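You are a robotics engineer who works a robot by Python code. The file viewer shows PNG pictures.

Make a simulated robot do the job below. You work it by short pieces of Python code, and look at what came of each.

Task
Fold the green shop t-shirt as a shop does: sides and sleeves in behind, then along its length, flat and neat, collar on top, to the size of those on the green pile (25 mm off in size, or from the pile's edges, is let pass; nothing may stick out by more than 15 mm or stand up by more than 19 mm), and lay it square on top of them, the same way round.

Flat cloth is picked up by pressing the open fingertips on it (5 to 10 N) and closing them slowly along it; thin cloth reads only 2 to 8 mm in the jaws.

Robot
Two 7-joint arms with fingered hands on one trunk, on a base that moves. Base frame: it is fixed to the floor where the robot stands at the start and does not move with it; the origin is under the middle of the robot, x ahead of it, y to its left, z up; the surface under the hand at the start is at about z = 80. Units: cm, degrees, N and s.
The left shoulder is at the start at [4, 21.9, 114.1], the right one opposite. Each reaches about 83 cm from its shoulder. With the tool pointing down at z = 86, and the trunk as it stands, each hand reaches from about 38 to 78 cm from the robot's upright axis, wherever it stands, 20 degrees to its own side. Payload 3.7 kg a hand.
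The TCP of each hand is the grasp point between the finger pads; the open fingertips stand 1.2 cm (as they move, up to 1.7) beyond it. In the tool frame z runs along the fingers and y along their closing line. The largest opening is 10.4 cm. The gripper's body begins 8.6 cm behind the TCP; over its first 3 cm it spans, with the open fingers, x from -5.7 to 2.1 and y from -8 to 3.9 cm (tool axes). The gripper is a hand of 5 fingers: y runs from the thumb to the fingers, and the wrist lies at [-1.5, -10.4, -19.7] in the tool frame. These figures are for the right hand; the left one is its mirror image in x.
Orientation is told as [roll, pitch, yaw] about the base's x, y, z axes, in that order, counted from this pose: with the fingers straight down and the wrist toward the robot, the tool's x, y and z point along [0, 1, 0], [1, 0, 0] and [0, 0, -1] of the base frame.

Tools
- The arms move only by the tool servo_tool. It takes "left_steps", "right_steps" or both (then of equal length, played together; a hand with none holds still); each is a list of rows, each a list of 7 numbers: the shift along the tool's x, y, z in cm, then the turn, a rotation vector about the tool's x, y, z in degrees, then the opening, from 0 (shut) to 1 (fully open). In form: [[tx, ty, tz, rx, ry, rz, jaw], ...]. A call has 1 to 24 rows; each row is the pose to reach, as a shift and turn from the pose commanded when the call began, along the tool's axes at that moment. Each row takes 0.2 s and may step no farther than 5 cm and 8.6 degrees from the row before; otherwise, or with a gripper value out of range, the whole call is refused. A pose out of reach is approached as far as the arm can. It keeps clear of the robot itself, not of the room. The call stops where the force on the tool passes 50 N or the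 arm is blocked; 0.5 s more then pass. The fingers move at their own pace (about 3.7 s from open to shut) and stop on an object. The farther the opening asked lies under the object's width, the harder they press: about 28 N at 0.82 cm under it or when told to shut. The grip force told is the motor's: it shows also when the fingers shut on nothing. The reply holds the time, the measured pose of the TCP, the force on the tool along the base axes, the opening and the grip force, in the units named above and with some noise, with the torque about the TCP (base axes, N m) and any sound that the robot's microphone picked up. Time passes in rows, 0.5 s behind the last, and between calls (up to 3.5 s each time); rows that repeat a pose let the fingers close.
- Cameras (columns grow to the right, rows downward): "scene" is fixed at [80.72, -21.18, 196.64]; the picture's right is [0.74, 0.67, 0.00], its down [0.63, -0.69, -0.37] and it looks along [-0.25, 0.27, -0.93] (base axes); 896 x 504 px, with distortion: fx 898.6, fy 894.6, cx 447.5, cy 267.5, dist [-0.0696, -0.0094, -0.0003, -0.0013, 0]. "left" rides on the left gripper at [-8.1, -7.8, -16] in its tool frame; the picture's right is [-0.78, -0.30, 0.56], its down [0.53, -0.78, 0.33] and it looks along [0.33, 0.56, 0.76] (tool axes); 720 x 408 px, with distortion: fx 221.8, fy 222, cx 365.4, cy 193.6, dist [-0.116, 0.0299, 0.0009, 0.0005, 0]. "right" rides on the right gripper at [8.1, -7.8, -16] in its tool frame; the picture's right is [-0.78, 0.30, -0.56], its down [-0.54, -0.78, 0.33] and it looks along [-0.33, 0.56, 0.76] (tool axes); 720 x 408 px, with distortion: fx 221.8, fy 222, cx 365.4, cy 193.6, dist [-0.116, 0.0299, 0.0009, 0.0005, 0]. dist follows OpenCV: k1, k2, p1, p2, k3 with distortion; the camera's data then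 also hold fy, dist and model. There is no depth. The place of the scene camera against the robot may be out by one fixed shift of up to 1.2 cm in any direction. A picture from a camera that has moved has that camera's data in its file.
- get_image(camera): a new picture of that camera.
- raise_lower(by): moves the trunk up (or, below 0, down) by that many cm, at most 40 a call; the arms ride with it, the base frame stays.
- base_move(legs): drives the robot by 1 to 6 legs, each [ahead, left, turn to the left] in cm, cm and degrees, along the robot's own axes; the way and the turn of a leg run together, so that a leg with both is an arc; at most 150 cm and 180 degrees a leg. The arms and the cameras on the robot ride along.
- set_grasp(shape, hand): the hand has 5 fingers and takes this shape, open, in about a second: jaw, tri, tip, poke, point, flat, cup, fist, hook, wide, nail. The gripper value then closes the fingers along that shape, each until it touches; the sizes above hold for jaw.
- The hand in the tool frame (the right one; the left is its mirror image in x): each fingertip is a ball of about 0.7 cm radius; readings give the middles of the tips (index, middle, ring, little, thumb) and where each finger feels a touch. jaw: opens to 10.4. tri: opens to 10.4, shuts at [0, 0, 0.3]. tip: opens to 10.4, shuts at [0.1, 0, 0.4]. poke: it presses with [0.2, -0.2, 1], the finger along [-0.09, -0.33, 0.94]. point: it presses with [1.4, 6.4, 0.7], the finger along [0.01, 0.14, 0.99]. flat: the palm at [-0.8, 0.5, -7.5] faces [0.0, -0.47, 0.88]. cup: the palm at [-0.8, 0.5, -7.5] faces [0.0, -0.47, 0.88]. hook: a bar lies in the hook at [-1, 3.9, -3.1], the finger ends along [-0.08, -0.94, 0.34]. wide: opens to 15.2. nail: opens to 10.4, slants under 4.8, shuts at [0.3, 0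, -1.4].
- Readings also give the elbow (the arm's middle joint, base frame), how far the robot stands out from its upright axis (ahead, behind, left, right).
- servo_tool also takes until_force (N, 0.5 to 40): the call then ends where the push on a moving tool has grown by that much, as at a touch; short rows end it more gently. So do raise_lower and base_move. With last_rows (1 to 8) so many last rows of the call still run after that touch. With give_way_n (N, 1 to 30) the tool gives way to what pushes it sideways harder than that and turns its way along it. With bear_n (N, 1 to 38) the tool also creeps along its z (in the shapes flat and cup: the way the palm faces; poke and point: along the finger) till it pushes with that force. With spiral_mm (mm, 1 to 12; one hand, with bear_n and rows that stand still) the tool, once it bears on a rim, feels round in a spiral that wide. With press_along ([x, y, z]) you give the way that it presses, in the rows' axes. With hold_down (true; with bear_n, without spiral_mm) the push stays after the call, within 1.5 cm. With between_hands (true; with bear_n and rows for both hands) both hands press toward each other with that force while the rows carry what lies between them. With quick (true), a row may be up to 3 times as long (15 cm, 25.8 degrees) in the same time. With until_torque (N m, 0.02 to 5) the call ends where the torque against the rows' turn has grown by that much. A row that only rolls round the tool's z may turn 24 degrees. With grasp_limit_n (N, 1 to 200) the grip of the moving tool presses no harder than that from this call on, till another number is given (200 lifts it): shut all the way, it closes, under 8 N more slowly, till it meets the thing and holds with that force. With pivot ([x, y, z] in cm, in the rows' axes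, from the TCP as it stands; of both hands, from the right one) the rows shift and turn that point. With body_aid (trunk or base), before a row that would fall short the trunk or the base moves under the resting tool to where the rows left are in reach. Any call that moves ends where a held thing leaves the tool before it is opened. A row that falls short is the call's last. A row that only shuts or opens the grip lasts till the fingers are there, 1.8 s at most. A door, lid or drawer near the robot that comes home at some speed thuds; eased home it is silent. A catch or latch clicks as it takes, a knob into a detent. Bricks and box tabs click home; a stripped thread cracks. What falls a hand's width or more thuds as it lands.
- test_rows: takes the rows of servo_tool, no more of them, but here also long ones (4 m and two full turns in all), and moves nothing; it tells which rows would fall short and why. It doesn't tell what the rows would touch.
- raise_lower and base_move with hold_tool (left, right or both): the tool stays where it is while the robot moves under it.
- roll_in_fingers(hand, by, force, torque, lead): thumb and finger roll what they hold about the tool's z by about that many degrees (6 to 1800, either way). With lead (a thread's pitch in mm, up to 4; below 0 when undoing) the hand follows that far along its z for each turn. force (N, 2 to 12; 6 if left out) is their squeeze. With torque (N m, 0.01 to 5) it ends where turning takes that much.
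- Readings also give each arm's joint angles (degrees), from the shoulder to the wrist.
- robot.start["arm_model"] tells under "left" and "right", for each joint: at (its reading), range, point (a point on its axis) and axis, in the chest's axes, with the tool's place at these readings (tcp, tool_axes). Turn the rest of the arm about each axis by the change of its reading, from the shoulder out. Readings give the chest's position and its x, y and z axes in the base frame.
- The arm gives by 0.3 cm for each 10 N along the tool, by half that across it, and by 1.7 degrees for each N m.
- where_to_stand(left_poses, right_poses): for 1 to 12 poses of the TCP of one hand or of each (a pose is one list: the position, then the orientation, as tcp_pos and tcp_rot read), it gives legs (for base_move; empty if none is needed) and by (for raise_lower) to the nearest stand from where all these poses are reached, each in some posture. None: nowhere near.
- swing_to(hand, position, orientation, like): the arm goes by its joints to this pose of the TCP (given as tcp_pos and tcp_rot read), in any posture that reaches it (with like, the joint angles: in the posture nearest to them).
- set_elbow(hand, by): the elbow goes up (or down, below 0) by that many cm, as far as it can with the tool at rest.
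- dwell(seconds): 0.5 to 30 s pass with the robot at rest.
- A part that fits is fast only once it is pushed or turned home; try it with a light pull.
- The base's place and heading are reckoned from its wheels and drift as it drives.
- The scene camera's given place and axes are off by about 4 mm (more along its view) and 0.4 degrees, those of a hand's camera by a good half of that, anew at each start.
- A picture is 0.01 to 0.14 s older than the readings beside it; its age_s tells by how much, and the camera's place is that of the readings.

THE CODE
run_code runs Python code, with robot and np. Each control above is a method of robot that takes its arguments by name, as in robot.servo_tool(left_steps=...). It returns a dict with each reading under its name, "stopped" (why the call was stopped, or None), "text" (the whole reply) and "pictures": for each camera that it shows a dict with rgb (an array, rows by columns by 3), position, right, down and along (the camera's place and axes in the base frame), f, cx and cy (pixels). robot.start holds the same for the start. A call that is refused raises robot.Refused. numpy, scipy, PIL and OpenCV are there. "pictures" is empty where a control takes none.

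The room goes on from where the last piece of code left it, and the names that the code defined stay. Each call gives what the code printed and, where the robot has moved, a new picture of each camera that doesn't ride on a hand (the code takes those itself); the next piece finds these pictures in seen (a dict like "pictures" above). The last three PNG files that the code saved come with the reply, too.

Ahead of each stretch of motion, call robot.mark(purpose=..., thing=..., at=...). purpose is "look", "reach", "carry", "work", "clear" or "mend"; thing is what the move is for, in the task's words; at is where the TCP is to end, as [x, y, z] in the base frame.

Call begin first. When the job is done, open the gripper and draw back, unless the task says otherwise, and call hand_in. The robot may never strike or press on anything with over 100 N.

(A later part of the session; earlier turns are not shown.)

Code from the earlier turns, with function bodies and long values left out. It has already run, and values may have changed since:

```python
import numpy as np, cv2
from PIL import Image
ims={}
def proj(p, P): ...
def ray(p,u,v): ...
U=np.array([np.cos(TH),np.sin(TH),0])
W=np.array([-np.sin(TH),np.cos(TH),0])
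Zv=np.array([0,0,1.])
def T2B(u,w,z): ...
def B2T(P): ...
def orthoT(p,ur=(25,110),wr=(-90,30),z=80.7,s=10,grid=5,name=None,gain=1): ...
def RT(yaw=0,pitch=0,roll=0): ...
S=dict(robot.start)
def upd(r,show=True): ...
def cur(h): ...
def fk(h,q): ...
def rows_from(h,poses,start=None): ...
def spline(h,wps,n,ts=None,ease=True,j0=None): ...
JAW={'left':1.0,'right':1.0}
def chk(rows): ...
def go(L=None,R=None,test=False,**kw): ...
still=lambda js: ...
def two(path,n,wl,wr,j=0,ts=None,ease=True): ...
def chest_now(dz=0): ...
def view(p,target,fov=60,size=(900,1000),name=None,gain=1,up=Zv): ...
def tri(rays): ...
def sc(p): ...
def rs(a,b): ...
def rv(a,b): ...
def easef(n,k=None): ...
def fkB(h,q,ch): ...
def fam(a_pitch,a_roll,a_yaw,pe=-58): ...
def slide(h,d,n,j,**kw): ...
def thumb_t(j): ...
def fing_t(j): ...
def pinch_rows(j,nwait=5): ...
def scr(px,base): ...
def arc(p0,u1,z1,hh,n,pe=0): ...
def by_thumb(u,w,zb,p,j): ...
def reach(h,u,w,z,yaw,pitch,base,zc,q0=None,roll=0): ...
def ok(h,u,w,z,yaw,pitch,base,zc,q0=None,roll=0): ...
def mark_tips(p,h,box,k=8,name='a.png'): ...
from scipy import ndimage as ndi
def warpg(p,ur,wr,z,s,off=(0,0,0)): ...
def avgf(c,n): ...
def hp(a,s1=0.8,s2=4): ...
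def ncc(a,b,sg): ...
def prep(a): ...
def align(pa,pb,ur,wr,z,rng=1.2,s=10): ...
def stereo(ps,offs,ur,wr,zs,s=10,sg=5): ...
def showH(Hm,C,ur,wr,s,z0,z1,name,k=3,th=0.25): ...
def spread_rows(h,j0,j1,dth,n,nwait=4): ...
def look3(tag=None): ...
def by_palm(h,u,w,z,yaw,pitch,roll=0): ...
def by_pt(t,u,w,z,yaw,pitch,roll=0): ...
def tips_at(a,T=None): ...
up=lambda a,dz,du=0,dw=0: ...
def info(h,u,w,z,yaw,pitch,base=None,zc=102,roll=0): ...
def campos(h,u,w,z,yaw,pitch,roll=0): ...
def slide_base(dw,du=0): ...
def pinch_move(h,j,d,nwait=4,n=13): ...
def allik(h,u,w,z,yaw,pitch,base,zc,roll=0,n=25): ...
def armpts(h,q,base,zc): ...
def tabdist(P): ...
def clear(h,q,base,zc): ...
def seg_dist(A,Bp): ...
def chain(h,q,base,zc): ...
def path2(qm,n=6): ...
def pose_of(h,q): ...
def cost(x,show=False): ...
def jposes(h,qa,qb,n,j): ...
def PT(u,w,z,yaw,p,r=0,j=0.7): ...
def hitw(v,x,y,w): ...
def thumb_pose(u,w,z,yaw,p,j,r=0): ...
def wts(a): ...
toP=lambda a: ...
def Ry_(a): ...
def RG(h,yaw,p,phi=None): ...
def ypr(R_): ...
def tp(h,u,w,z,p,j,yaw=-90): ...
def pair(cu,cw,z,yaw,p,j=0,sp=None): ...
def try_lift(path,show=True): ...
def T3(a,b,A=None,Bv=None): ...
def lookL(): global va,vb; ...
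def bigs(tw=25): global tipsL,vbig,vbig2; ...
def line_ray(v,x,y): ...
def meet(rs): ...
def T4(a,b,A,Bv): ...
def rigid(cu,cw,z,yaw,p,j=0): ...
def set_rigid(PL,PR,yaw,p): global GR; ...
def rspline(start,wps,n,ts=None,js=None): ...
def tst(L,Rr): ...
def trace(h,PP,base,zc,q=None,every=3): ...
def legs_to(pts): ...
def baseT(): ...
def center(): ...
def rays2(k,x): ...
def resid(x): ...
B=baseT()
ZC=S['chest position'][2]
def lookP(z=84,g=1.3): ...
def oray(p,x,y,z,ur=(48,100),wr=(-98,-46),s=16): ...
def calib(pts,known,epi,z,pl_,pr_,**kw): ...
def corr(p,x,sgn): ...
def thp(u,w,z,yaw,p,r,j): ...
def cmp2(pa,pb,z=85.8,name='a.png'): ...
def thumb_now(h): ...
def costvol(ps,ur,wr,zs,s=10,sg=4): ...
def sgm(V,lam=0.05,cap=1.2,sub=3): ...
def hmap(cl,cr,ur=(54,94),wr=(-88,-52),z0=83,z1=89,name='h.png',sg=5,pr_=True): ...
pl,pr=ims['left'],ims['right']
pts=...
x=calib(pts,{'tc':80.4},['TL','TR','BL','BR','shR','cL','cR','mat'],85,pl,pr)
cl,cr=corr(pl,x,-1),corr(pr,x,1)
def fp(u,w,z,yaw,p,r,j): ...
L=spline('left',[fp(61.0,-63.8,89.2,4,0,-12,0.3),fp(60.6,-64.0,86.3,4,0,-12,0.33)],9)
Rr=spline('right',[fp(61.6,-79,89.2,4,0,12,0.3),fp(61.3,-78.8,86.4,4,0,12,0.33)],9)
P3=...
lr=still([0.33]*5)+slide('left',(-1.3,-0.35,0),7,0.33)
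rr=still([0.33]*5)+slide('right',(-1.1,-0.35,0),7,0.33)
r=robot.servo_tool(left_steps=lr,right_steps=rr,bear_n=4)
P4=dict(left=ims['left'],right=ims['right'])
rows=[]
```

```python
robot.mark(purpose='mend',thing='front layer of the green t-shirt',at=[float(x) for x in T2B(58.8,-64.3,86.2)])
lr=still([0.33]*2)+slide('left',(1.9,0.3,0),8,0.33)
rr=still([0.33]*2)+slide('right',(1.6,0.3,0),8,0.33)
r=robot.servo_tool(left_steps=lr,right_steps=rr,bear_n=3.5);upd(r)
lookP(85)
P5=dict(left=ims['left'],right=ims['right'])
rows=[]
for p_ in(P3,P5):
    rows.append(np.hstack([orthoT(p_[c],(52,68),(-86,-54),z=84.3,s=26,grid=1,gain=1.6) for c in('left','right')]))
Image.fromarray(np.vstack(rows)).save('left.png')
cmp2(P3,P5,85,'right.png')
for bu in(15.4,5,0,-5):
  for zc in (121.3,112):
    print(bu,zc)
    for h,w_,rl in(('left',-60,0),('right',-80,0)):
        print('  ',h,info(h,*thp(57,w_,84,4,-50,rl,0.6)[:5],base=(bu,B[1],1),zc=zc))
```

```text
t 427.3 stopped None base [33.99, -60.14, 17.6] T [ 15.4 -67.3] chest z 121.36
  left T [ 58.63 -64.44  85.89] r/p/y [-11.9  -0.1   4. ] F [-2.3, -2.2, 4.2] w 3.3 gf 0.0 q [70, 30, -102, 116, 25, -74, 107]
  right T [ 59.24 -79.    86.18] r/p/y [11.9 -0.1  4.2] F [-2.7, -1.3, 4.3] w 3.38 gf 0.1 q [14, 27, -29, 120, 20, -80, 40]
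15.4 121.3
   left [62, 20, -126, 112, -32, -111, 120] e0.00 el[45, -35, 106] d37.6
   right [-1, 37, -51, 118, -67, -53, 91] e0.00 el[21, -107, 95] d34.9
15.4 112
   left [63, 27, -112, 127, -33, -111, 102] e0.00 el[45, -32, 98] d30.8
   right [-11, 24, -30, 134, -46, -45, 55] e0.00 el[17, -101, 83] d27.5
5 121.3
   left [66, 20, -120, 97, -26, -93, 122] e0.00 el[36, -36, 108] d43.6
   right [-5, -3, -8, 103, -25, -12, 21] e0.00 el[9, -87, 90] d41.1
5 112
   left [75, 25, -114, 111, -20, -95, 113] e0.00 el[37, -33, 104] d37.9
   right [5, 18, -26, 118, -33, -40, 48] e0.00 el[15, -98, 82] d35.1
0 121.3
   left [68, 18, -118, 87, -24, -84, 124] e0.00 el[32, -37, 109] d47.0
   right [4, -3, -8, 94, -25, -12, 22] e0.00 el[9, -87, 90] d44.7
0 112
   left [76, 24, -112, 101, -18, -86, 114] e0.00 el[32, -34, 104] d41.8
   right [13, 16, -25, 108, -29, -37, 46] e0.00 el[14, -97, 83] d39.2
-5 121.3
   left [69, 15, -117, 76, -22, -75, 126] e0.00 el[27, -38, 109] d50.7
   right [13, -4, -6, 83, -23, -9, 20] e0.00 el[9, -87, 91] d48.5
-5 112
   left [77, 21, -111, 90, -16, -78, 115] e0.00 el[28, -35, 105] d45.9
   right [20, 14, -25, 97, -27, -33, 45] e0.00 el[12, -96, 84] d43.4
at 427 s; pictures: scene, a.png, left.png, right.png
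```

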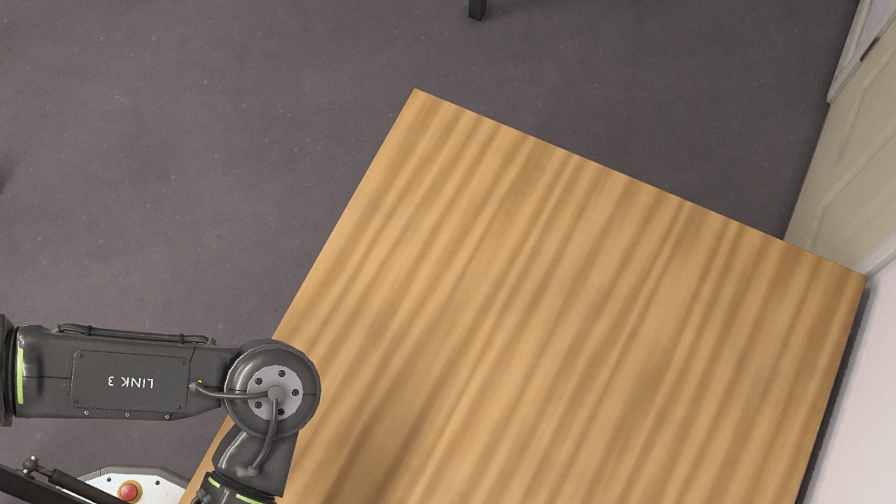

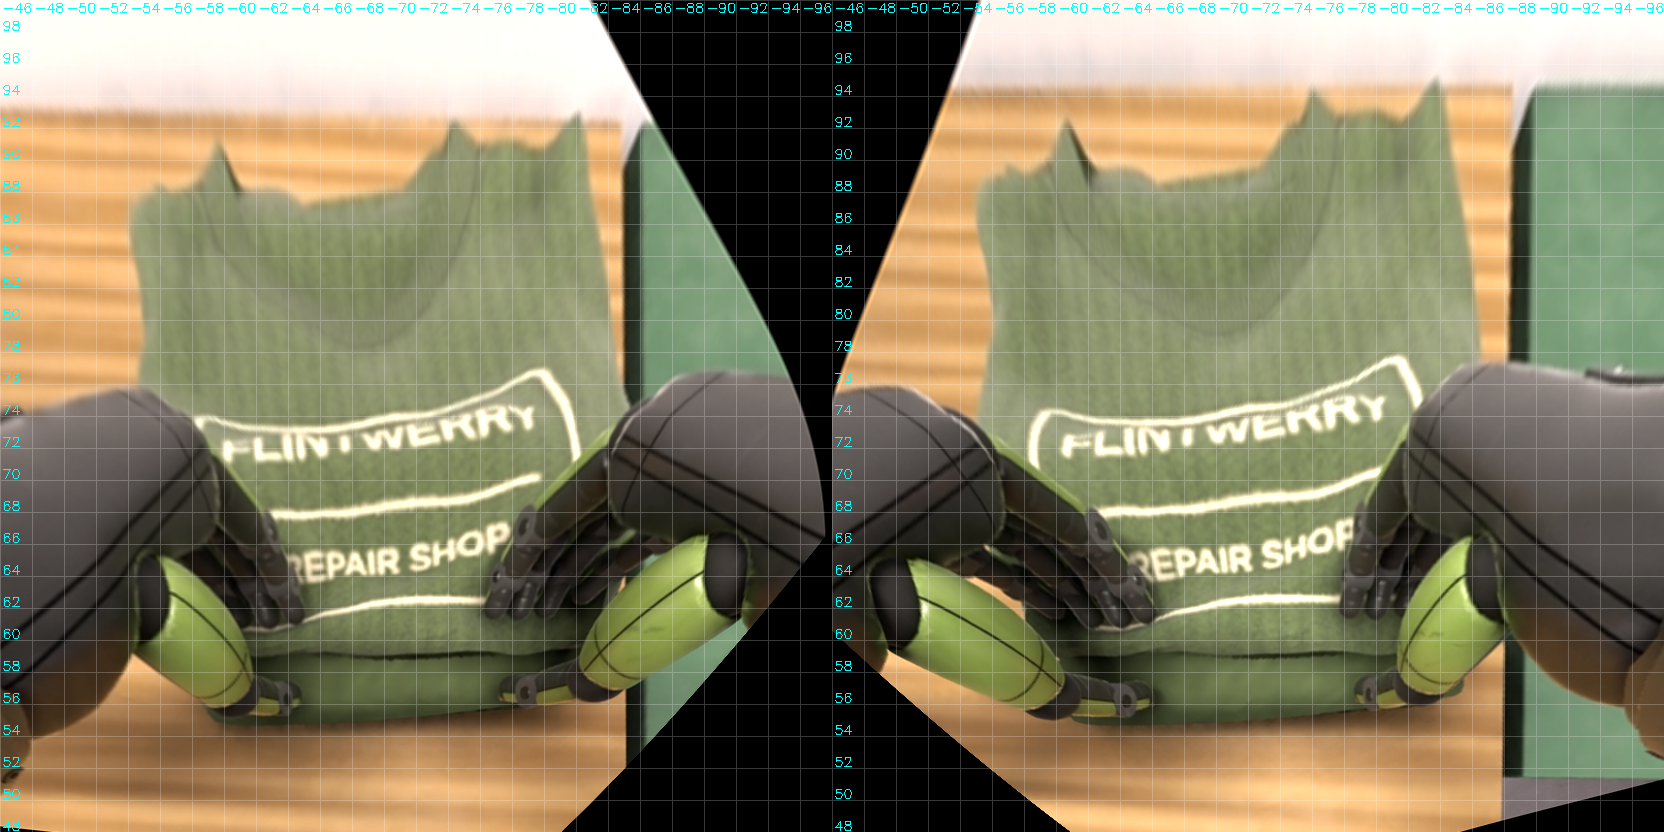

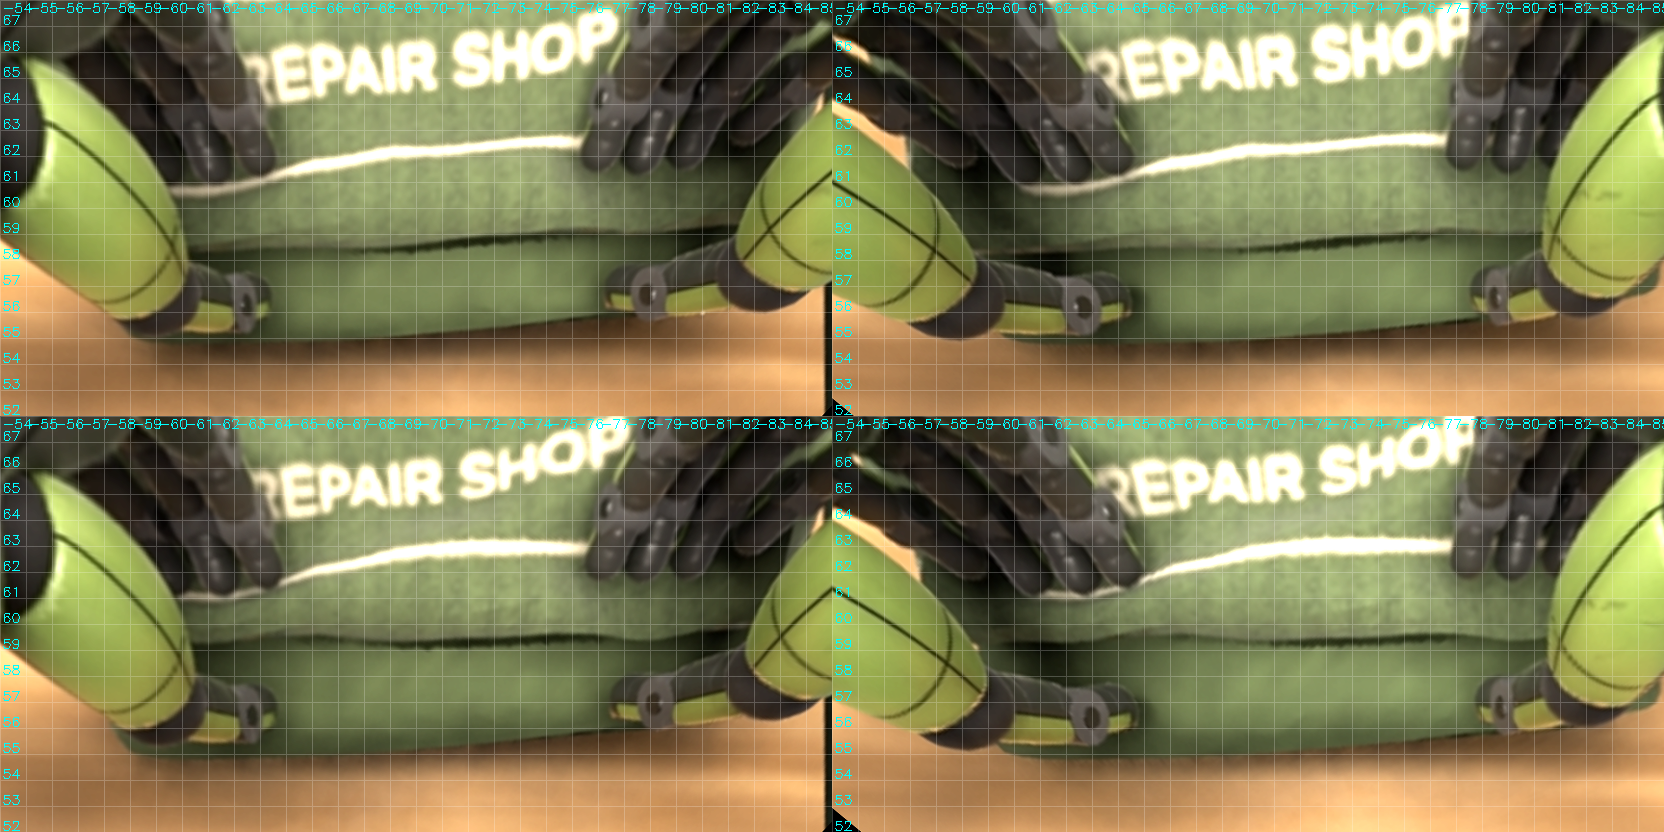

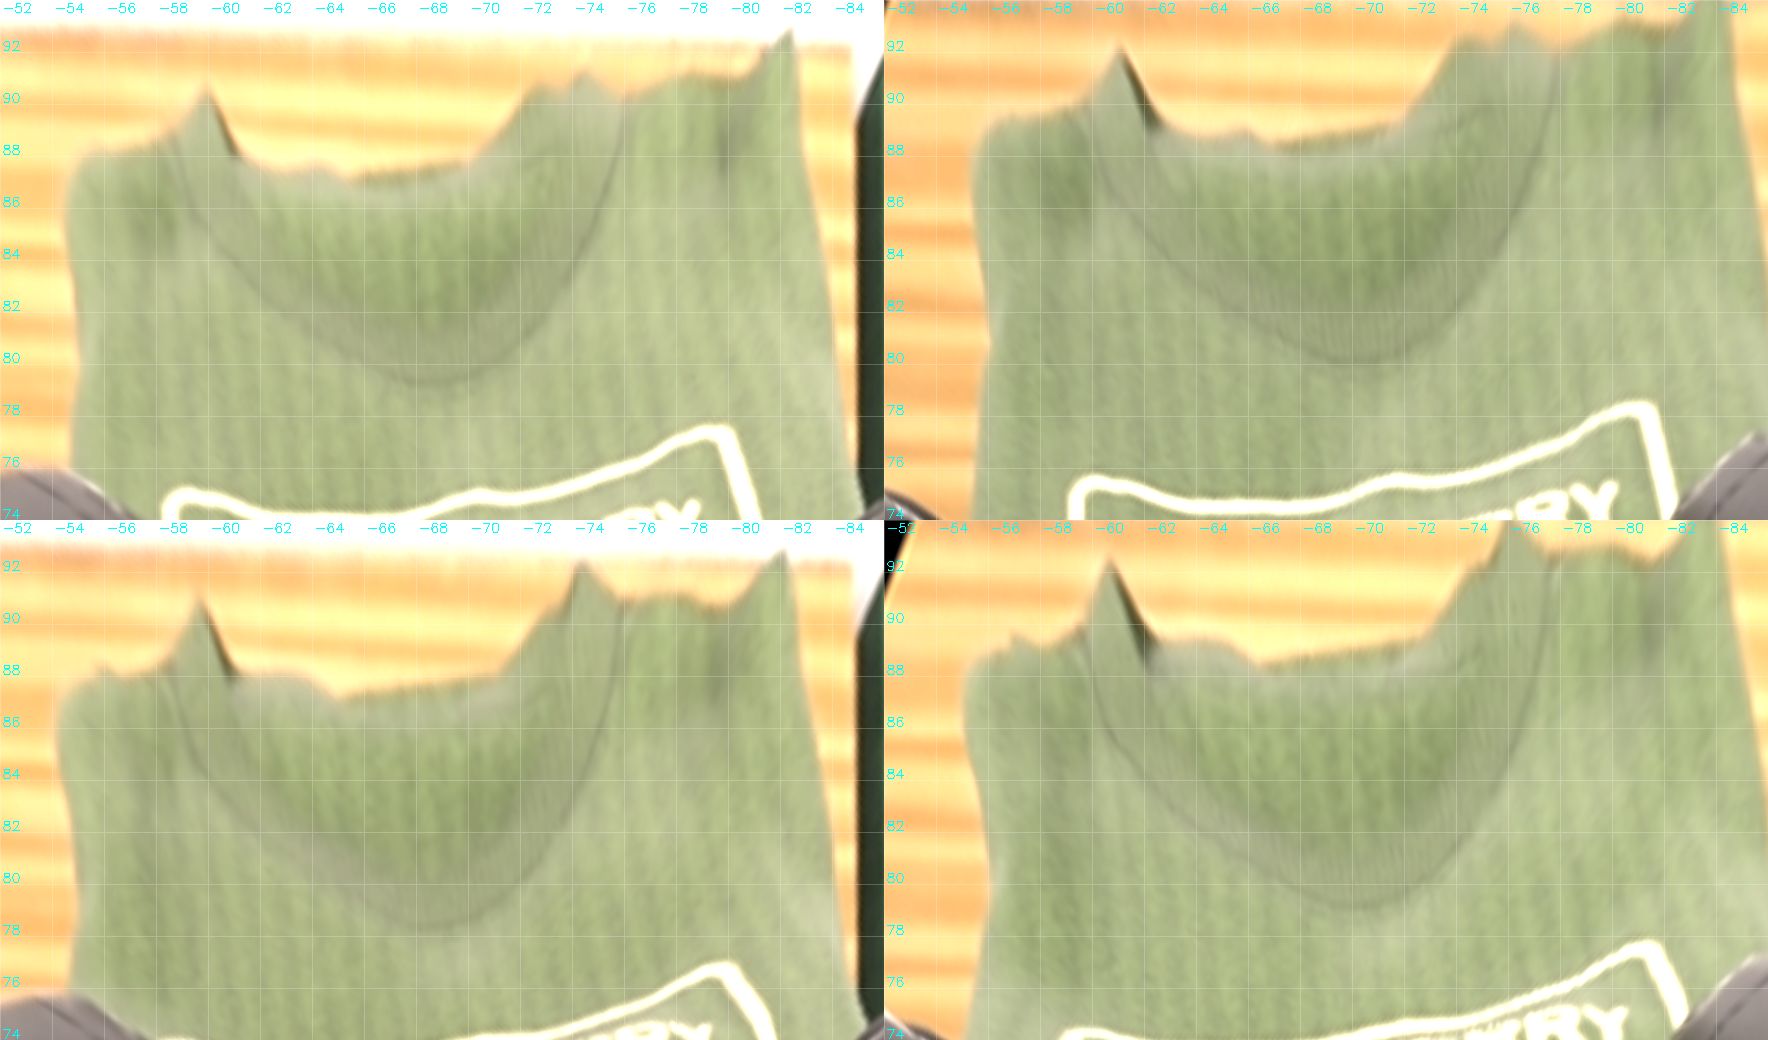

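```python
def fing_now(h):
    P,R=cur(h);return B2T(P+R@fing_t(JAW[h]))
print({h:fing_now(h).round(2) for h in('left','right')})
for h in('left','right'): print(h,[j['range'] for j in robot.start['arm_model'][h]['joints']] if 'joints' in robot.start['arm_model'][h] else robot.start['arm_model'][h].keys())
def pose_f(u,w,z,yaw,p,r,j,jc=None):
    a=fp(u,w,z,yaw,p,r,j);return (T2B(*a[:3]),RT(*a[3:6]),j if jc is None else jc)
def pinchpath(h,du,rl,n1=7):
    f=fing_now(h);out=[]
    for x in easef(n1): out.append(pose_f(f[0]+du*x,f[1],f[2]-0.05,4,-20*x,rl,0.33))
    js=[0.33,0.30,0.27,0.24,0.21,0.18,0.15,0.125,0.10,0.07,0.04,0.04,0.04]
    for i,j in enumerate(js):
        p=-min(45,np.degrees(np.arcsin(min(1,1.75/(1.45+10.3*j)))))
        jc=js[min(i+1,len(js)-1)]
        out.append(pose_f(f[0]+du,f[1],f[2]-0.05,4,p,rl,j,0 if jc<0.05 else jc))
    return out
L=pinchpath('left',-1.7,-12);Rr=pinchpath('right',-1.7,12)
tst(L,Rr);print([chk(rows_from(h,p)) for h,p in(('left',L),('right',Rr))])
trace('left',L,B,ZC);trace('right',Rr,B,ZC)
for P_,R_,j in L[6::2]: print(B2T(P_).round(2),B2T(P_+R_@thumb_t(j)).round(2),j)
```

```text
{'left': array([ 61.03, -64.35,  85.5 ]), 'right': array([ 61.63, -78.74,  85.79])}
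left dict_keys(['at', 'range', 'point', 'axis', 'slides', 'tcp', 'tool_axes'])
right dict_keys(['at', 'range', 'point', 'axis', 'slides', 'tcp', 'tool_axes'])
['every row is in reach']
[(np.float64(0.4), np.float64(5.14)), (np.float64(0.4), np.float64(5.14))]
    left [ 58. -64.  86.] [  67   29 -105  119   12  -79  112] 0.0 [ 45. -31. 110.] d 35 cl 18.7
    left [ 57. -64.  85.] [  63   27 -111  120   -6  -86  117] 0.0 [ 45. -32. 108.] d 34 cl 16.2
    left [ 57. -64.  85.] [  62   26 -112  120  -11  -88  118] 0.0 [ 45. -32. 107.] d 34 cl 15.4
    left [ 58. -64.  85.] [  60   25 -115  118  -19  -91  120] 0.0 [ 44. -33. 106.] d 35 cl 13.9
    left [ 58. -64.  85.] [  58   23 -120  113  -32  -95  122] 0.0 [ 44. -34. 105.] d 37 cl 11.2
    left [ 58. -64.  85.] [  57   22 -121  110  -37  -98  123] 0.0 [ 44. -35. 104.] d 38 cl 10.0
    left [ 58. -64.  85.] [  57   22 -121  110  -37  -98  123] 0.0 [ 44. -35. 104.] d 38 cl 10.0
    right [ 59. -79.  86.] [  6  29 -29 125  11 -70  42] 0.0 [  25. -104.   94.] d 32 cl 17.1
    right [ 58. -79.  85.] [ -4  30 -28 127  -2 -55  44] 0.0 [  20. -104.   93.] d 31 cl 16.3
    right [ 58. -79.  85.] [ -7  29 -27 126  -6 -50  45] 0.0 [  19. -104.   93.] d 31 cl 15.6
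    right [ 58. -79.  85.] [-11  27 -26 124 -14 -41  47] 0.0 [  17. -103.   93.] d 32 cl 14.2
    right [ 59. -79.  85.] [-18  20 -21 120 -27 -23  49] 0.0 [ 13. -99.  92.] d 34 cl 11.5
    right [ 59. -79.  85.] [-20  15 -17 117 -32 -13  48] 0.0 [ 11. -97.  92.] d 35 cl 10.3
    right [ 59. -79.  85.] [-20  15 -17 117 -32 -13  48] 0.0 [ 11. -97.  92.] d 35 cl 10.3
[ 56.95 -64.44  85.  ] [ 54.74 -64.65  83.91] 0.33
[ 57.11 -64.42  84.95] [ 55.25 -64.61  83.88] 0.27
[ 57.43 -64.4   84.94] [ 55.91 -64.56  83.89] 0.21
[ 57.75 -64.38  84.92] [ 56.6  -64.52  83.89] 0.15
[ 58.05 -64.36  84.89] [ 57.25 -64.47  83.88] 0.1
[ 58.31 -64.34  84.98] [ 57.97 -64.42  84.26] 0
[ 58.41 -64.33  85.09] [ 58.08 -64.41  84.37] 0
at 427 s; pictures: scene
```

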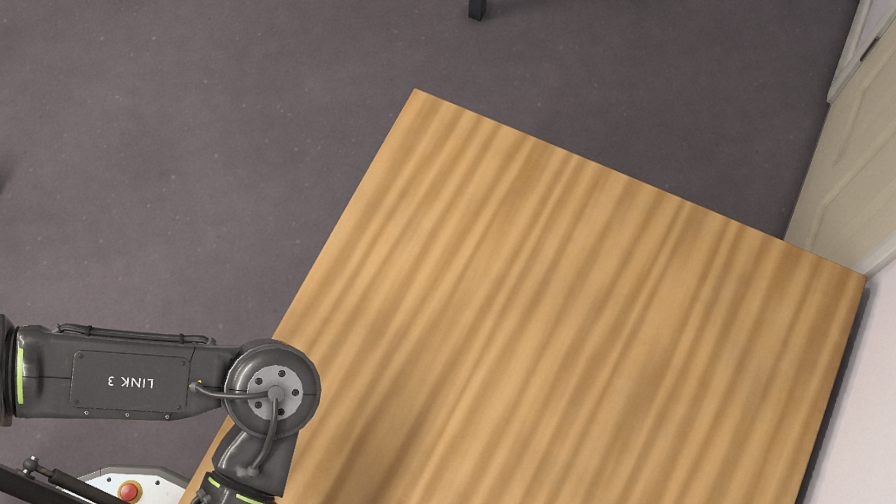

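```python
robot.mark(purpose='reach',thing='fold of the green t-shirt (pinch it)',at=[float(x) for x in L[-1][0]])
go(L,Rr,grasp_limit_n=14)
ims['left']=avgf('left',6);ims['right']=avgf('right',6)
for c in('left','right'):
    Image.fromarray(np.clip(255*(ims[c]['rgb']/255.)**0.7,0,255).astype(np.uint8)).resize((1440,816),Image.BICUBIC).save(c+'.png')
a=view(ims['right'],T2B(58,-65,85),fov=40,size=(900,700),gain=1.6)['rgb'];b=view(ims['left'],T2B(58.5,-78.5,85),fov=40,size=(900,700),gain=1.6)['rgb']
Image.fromarray(np.hstack([a,b])).save('a.png')
P6=dict(left=ims['left'],right=ims['right'])
print([l for l in S['text'].split('\n') if 'finger' in l or 'touch' in l])
```

```text
steps [(np.float64(0.4), np.float64(5.14)), (np.float64(0.4), np.float64(5.14))]
t 432.5 stopped None base [33.99, -60.13, 17.6] T [ 15.4 -67.3] chest z 121.42
  left T [ 58.56 -64.27  85.02] r/p/y [-12.3 -44.6   4.2] F [0.4, -0.6, 1.3] w 0.0 gf 14.4 q [56, 23, -120, 110, -38, -96, 123]
  right T [ 59.2  -78.86  85.33] r/p/y [ 12.4 -45.1   3.8] F [-0.3, 0.4, 2.0] w 0.21 gf 14.2 q [-19, 15, -17, 116, -33, -14, 50]
['left_fingertips: [[-0.21, 0.43, 0.43], [1.06, 0.28, 0.48], [2.77, 0.0, 0.01], [4.33, 0.07, -1.17], [0.33, -0.31, 0.27]]', 'right_fingertips: [[0.63, 0.66, 0.39], [-1.14, 0.73, 0.19], [-2.81, 0.43, 0.07], [-4.26, 0.51, -1.23], [0.04, 0.06, -0.03]]']
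at 433 s; pictures: scene, left.png, right.png, a.png
```

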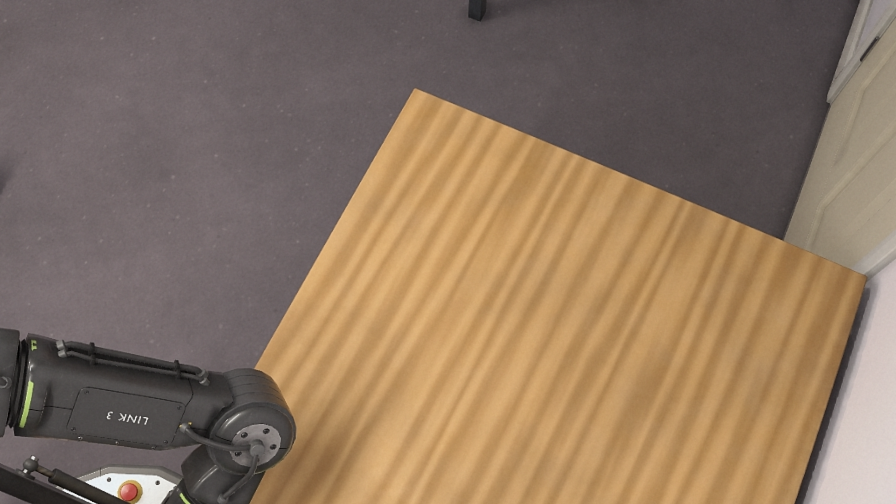

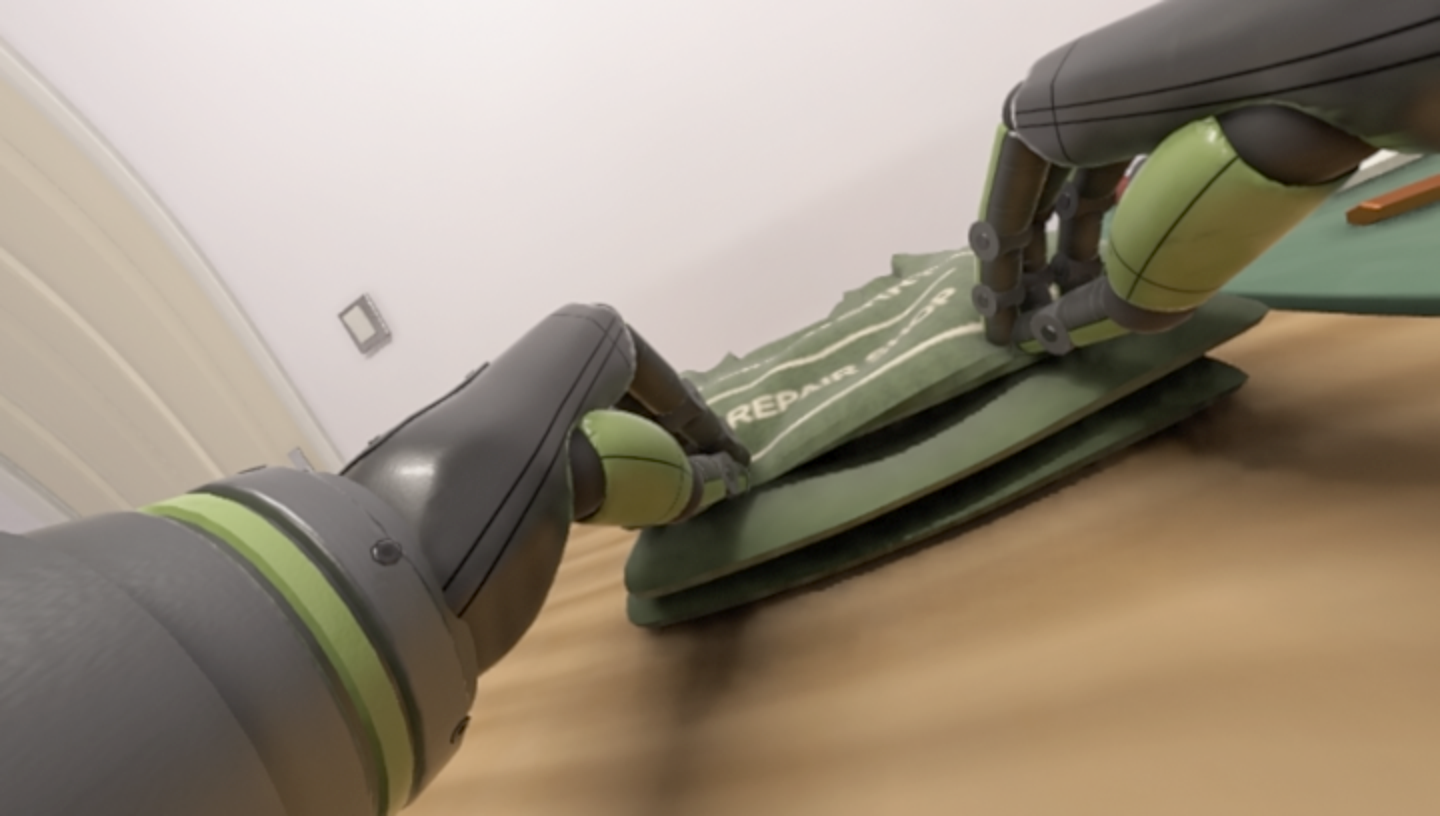

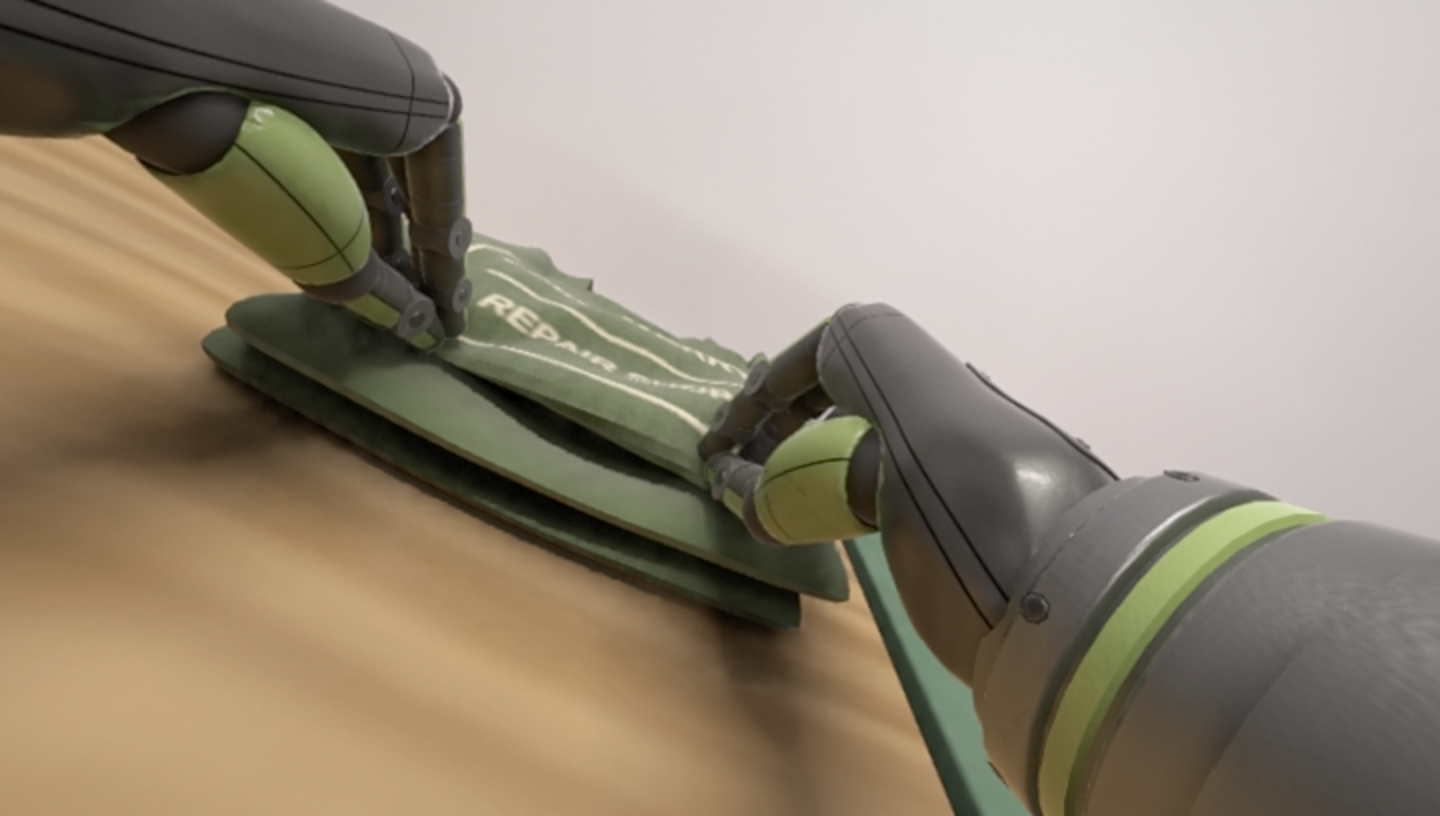

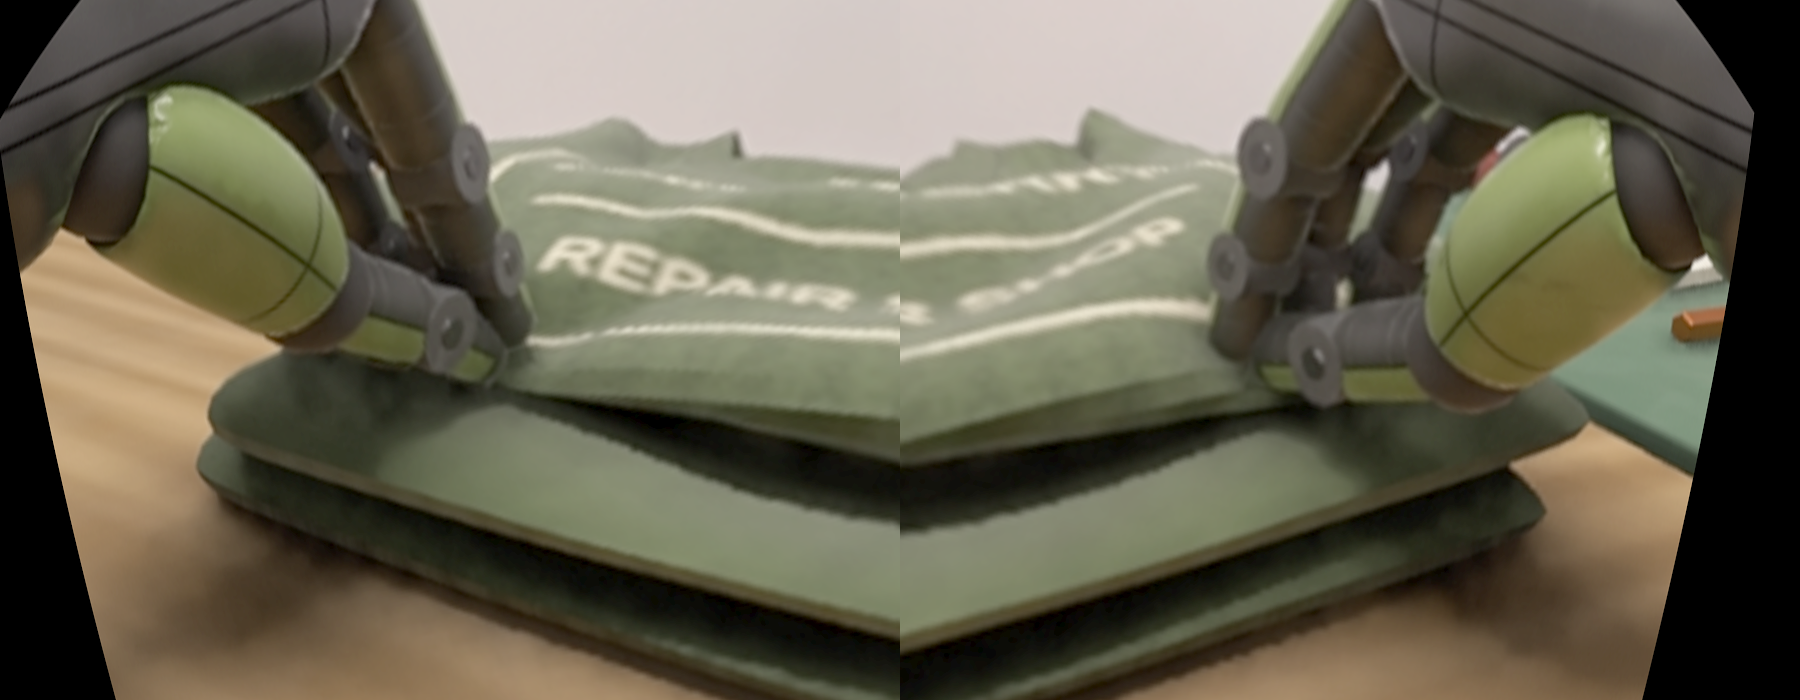

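```python
robot.mark(purpose='work',thing='square the green t-shirt with the pile',at=[float(x) for x in T2B(58,-64.4,86.2)])
r=robot.servo_tool(left_steps=slide('left',(-0.5,-0.1,1.2),5,0),right_steps=slide('right',(-0.5,-0.1,1.2),5,0));upd(r)
def lookLow(tl=(58,-65,85),tr=(58.5,-78.5,85),fov=40):
    ims['left']=avgf('left',6);ims['right']=avgf('right',6)
    for c in('left','right'):
        Image.fromarray(np.clip(255*(ims[c]['rgb']/255.)**0.7,0,255).astype(np.uint8)).resize((1440,816),Image.BICUBIC).save(c+'.png')
    va=view(ims['right'],T2B(*tl),fov=fov,size=(900,700),gain=1.6);vb=view(ims['left'],T2B(*tr),fov=fov,size=(900,700),gain=1.6)
    Image.fromarray(np.hstack([va['rgb'],vb['rgb']])).save('a.png');return va,vb
va,vb=lookLow()
P7=dict(left=ims['left'],right=ims['right'])
print([l for l in S['text'].split('\n') if 'finger' in l or 'touch' in l])
```

```text
t 434.7 stopped stopped in row 5 (right hand): the held thing left the tool; the commanded pose is now the measured one base [33.99, -60.13, 17.6] T [ 15.4 -67.3] chest z 121.41
  left T [ 58.14 -64.38  86.11] r/p/y [-12.3 -44.6   4.2] F [0.1, -0.2, -0.2] w 0.0 gf 14.3 q [56, 24, -119, 113, -38, -97, 121]
  right T [ 58.76 -78.96  86.34] r/p/y [ 12.5 -45.    3.7] F [0.0, -0.1, 0.1] w 0.16 gf 14.9 q [-20, 16, -18, 119, -32, -16, 50]
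['left_fingertips: [[-0.21, 0.43, 0.43], [1.06, 0.28, 0.48], [2.73, -0.08, -0.01], [4.33, 0.07, -1.17], [0.33, -0.31, 0.27]]', 'right_fingertips: [[0.63, 0.66, 0.39], [-1.17, 0.61, 0.29], [-2.85, 0.33, 0.01], [-4.31, 0.4, -1.22], [-0.18, 0.09, -0.04]]']
at 436 s; pictures: scene, left.png, right.png, a.png
```

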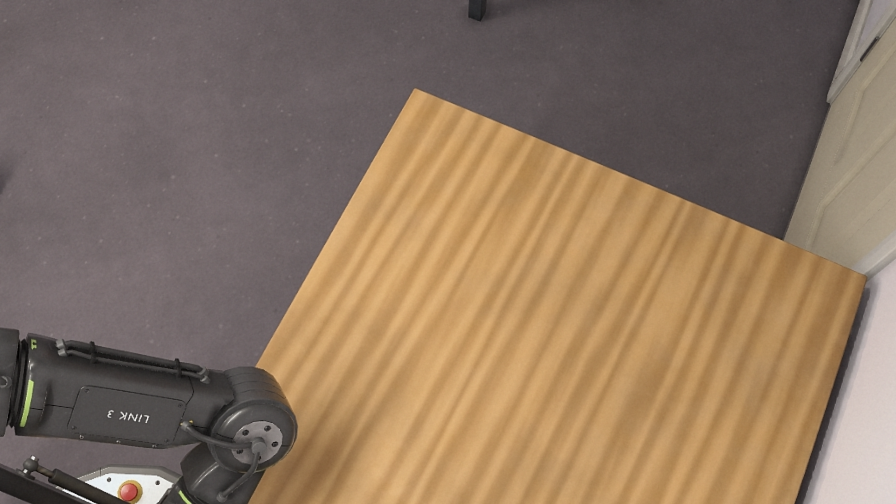

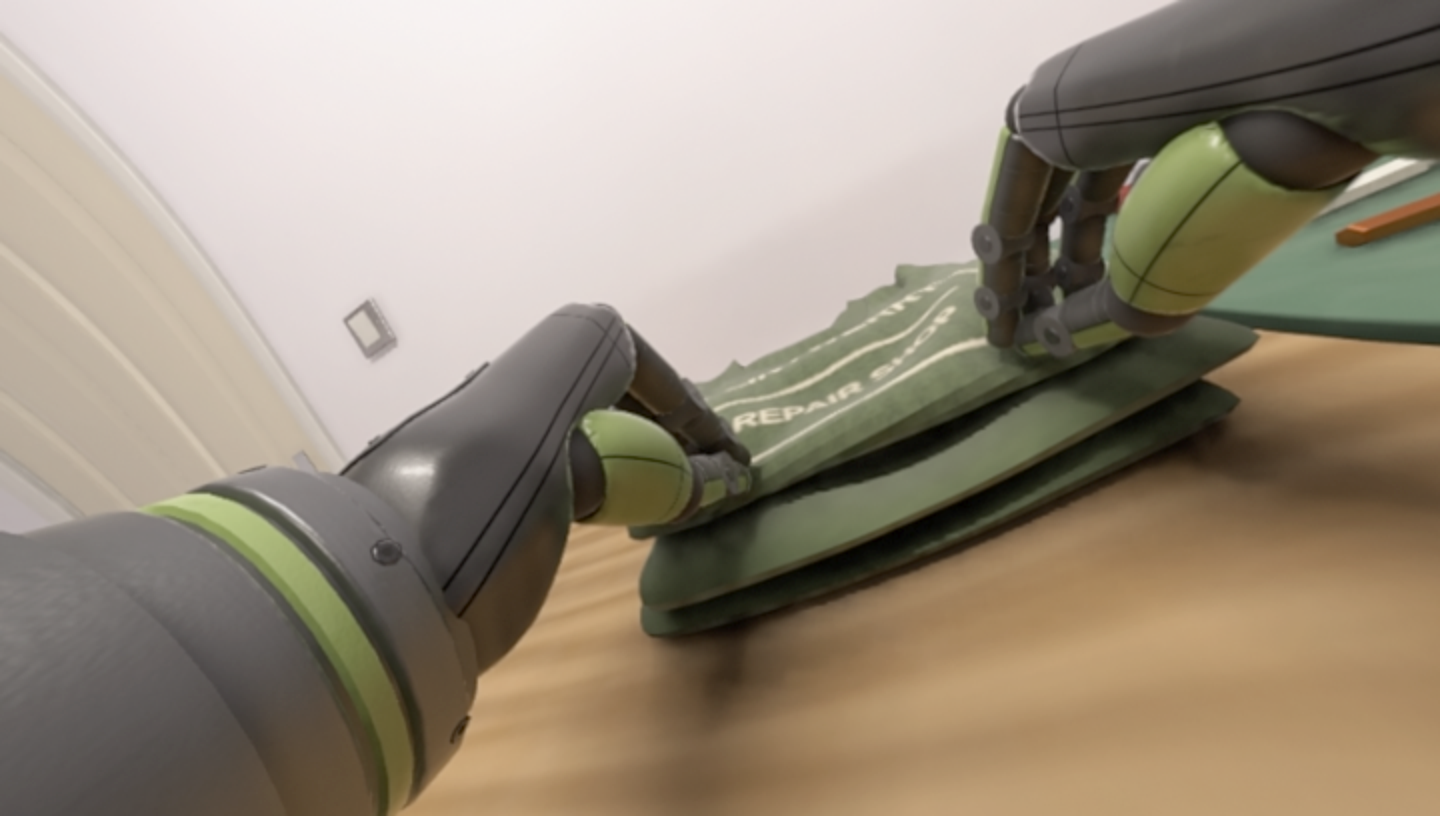

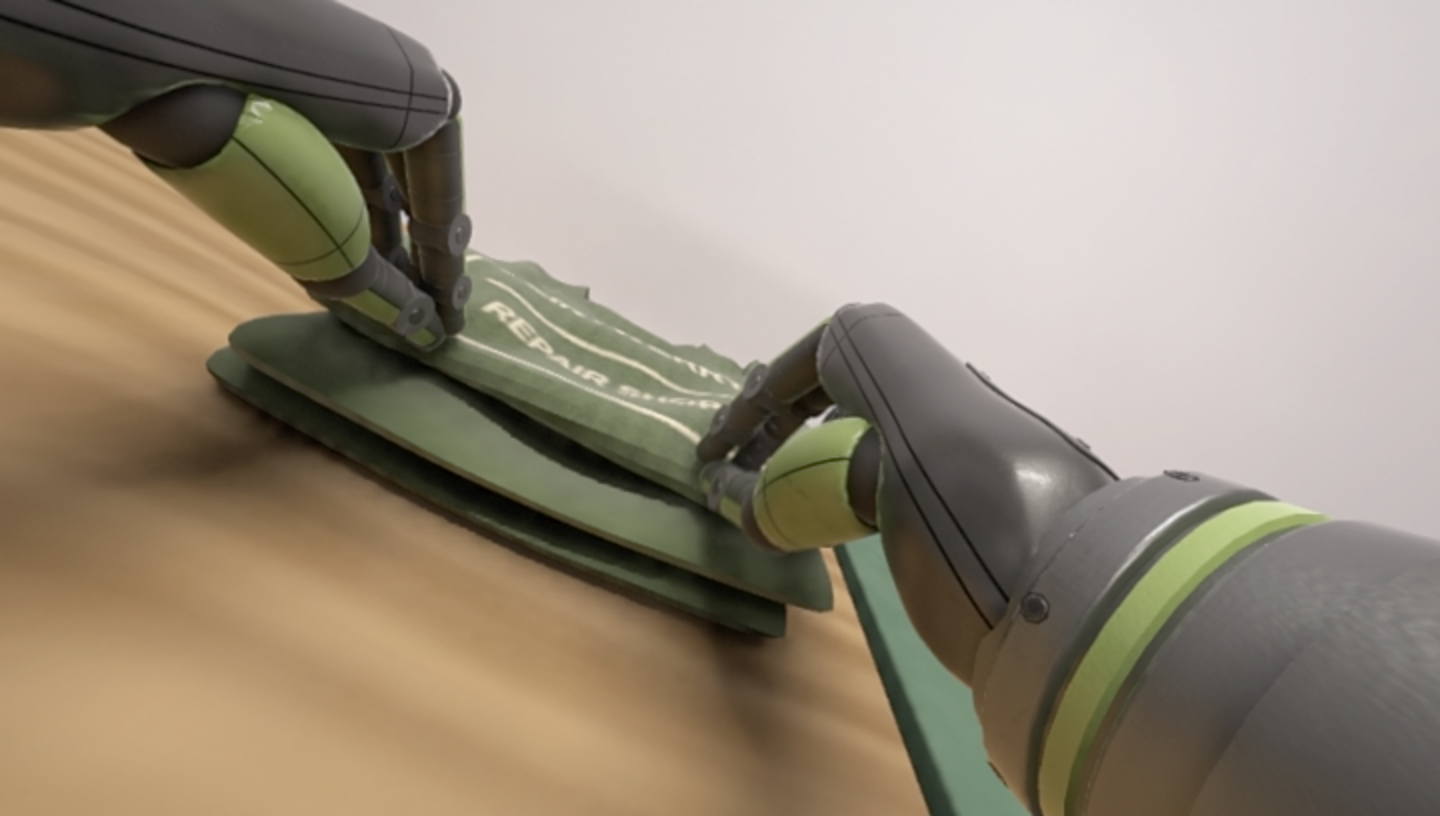

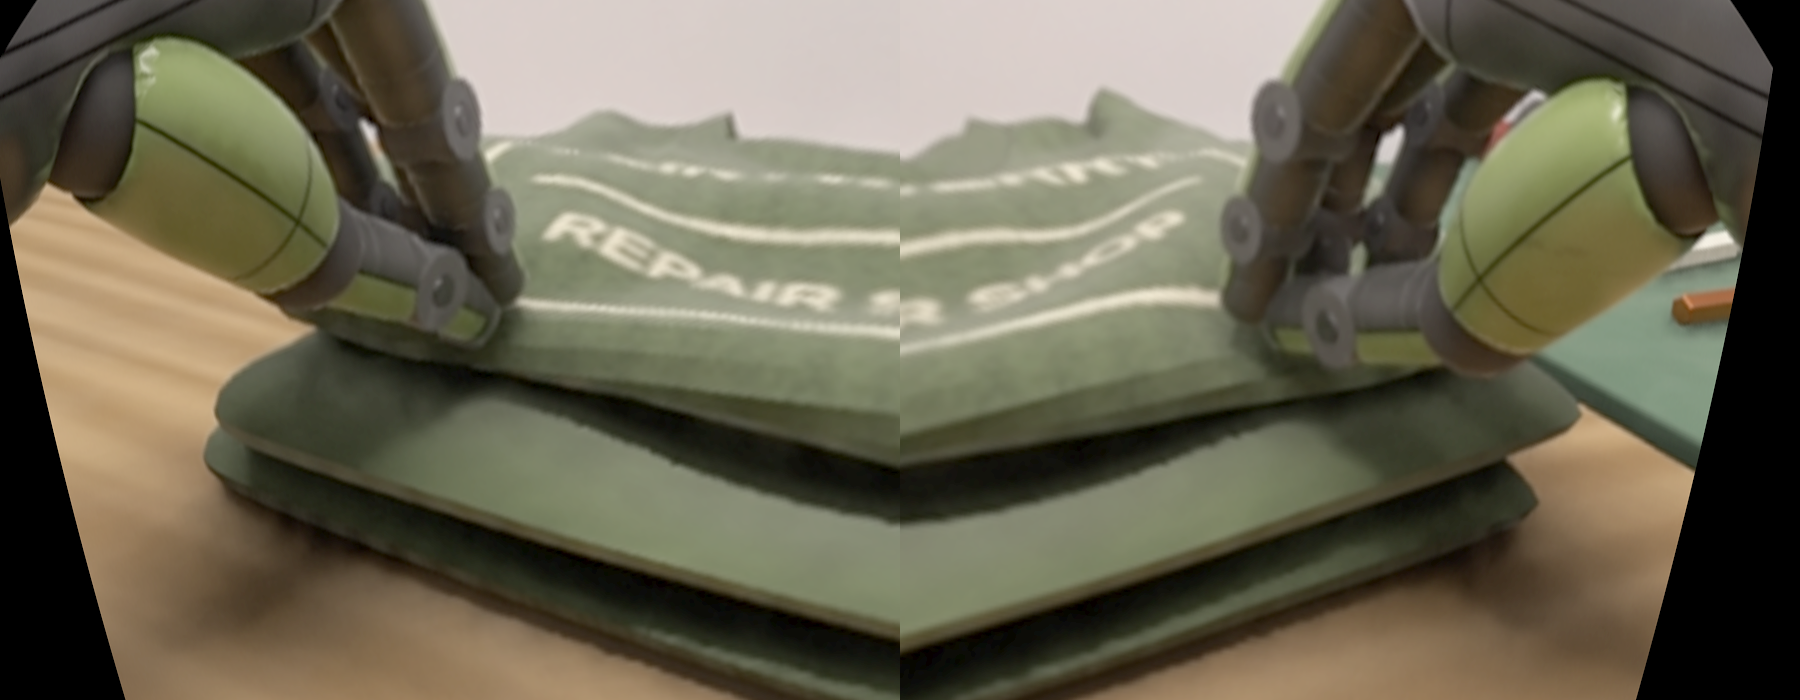

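```python
def hitu(v,x,y,u):
    d=ray(v,x,y);t=(u-v['position']@U)/(d@U);return B2T(v['position']+t*d).round(2)
def hitz(v,x,y,z):
    d=ray(v,x,y);t=(z-v['position'][2])/d[2];return B2T(v['position']+t*d).round(2)
print(B2T(va['position']),B2T(vb['position']))
def frontview(p,u,wr=(-90,-53),zr=(78,92),s=45,gain=1.7):
    ws=np.arange(wr[1],wr[0],-1/s);zs=np.arange(zr[1],zr[0],-1/s);Wm,Zm=np.meshgrid(ws,zs)
    uv=proj(p,u*U+Wm[...,None]*W+Zm[...,None]*Zv).astype(np.float32)
    im=cv2.remap(p['rgb'],uv[...,0],uv[...,1],cv2.INTER_CUBIC);im=np.ascontiguousarray(np.clip(255*(im/255.)**(1/gain),0,255).astype(np.uint8));ov=im.copy()
    for z in range(int(zr[0]),int(zr[1])+1): cv2.line(ov,(0,int((zr[1]-z)*s)),(im.shape[1],int((zr[1]-z)*s)),(255,255,255),1)
    for w in range(int(wr[0]),int(wr[1])+1,2): cv2.line(ov,(int((wr[1]-w)*s),0),(int((wr[1]-w)*s),im.shape[0]),(255,255,255),1)
    im=cv2.addWeighted(ov,0.2,im,0.8,0)
    for z in range(int(zr[0]),int(zr[1])+1): cv2.putText(im,str(z),(2,int((zr[1]-z)*s)-2),0,0.5,(0,255,255),1)
    for w in range(int(wr[0]),int(wr[1])+1,2): cv2.putText(im,str(w),(int((wr[1]-w)*s)+2,14),0,0.5,(0,255,255),1)
    return im
Image.fromarray(np.vstack([frontview(P7[c],58.3) for c in('left','right')])).save('a.png')
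```

```text
[ 40.75562997 -75.7922346   93.09      ] [ 40.8863944  -69.99810821  93.01      ]
at 436 s; pictures: a.png
```

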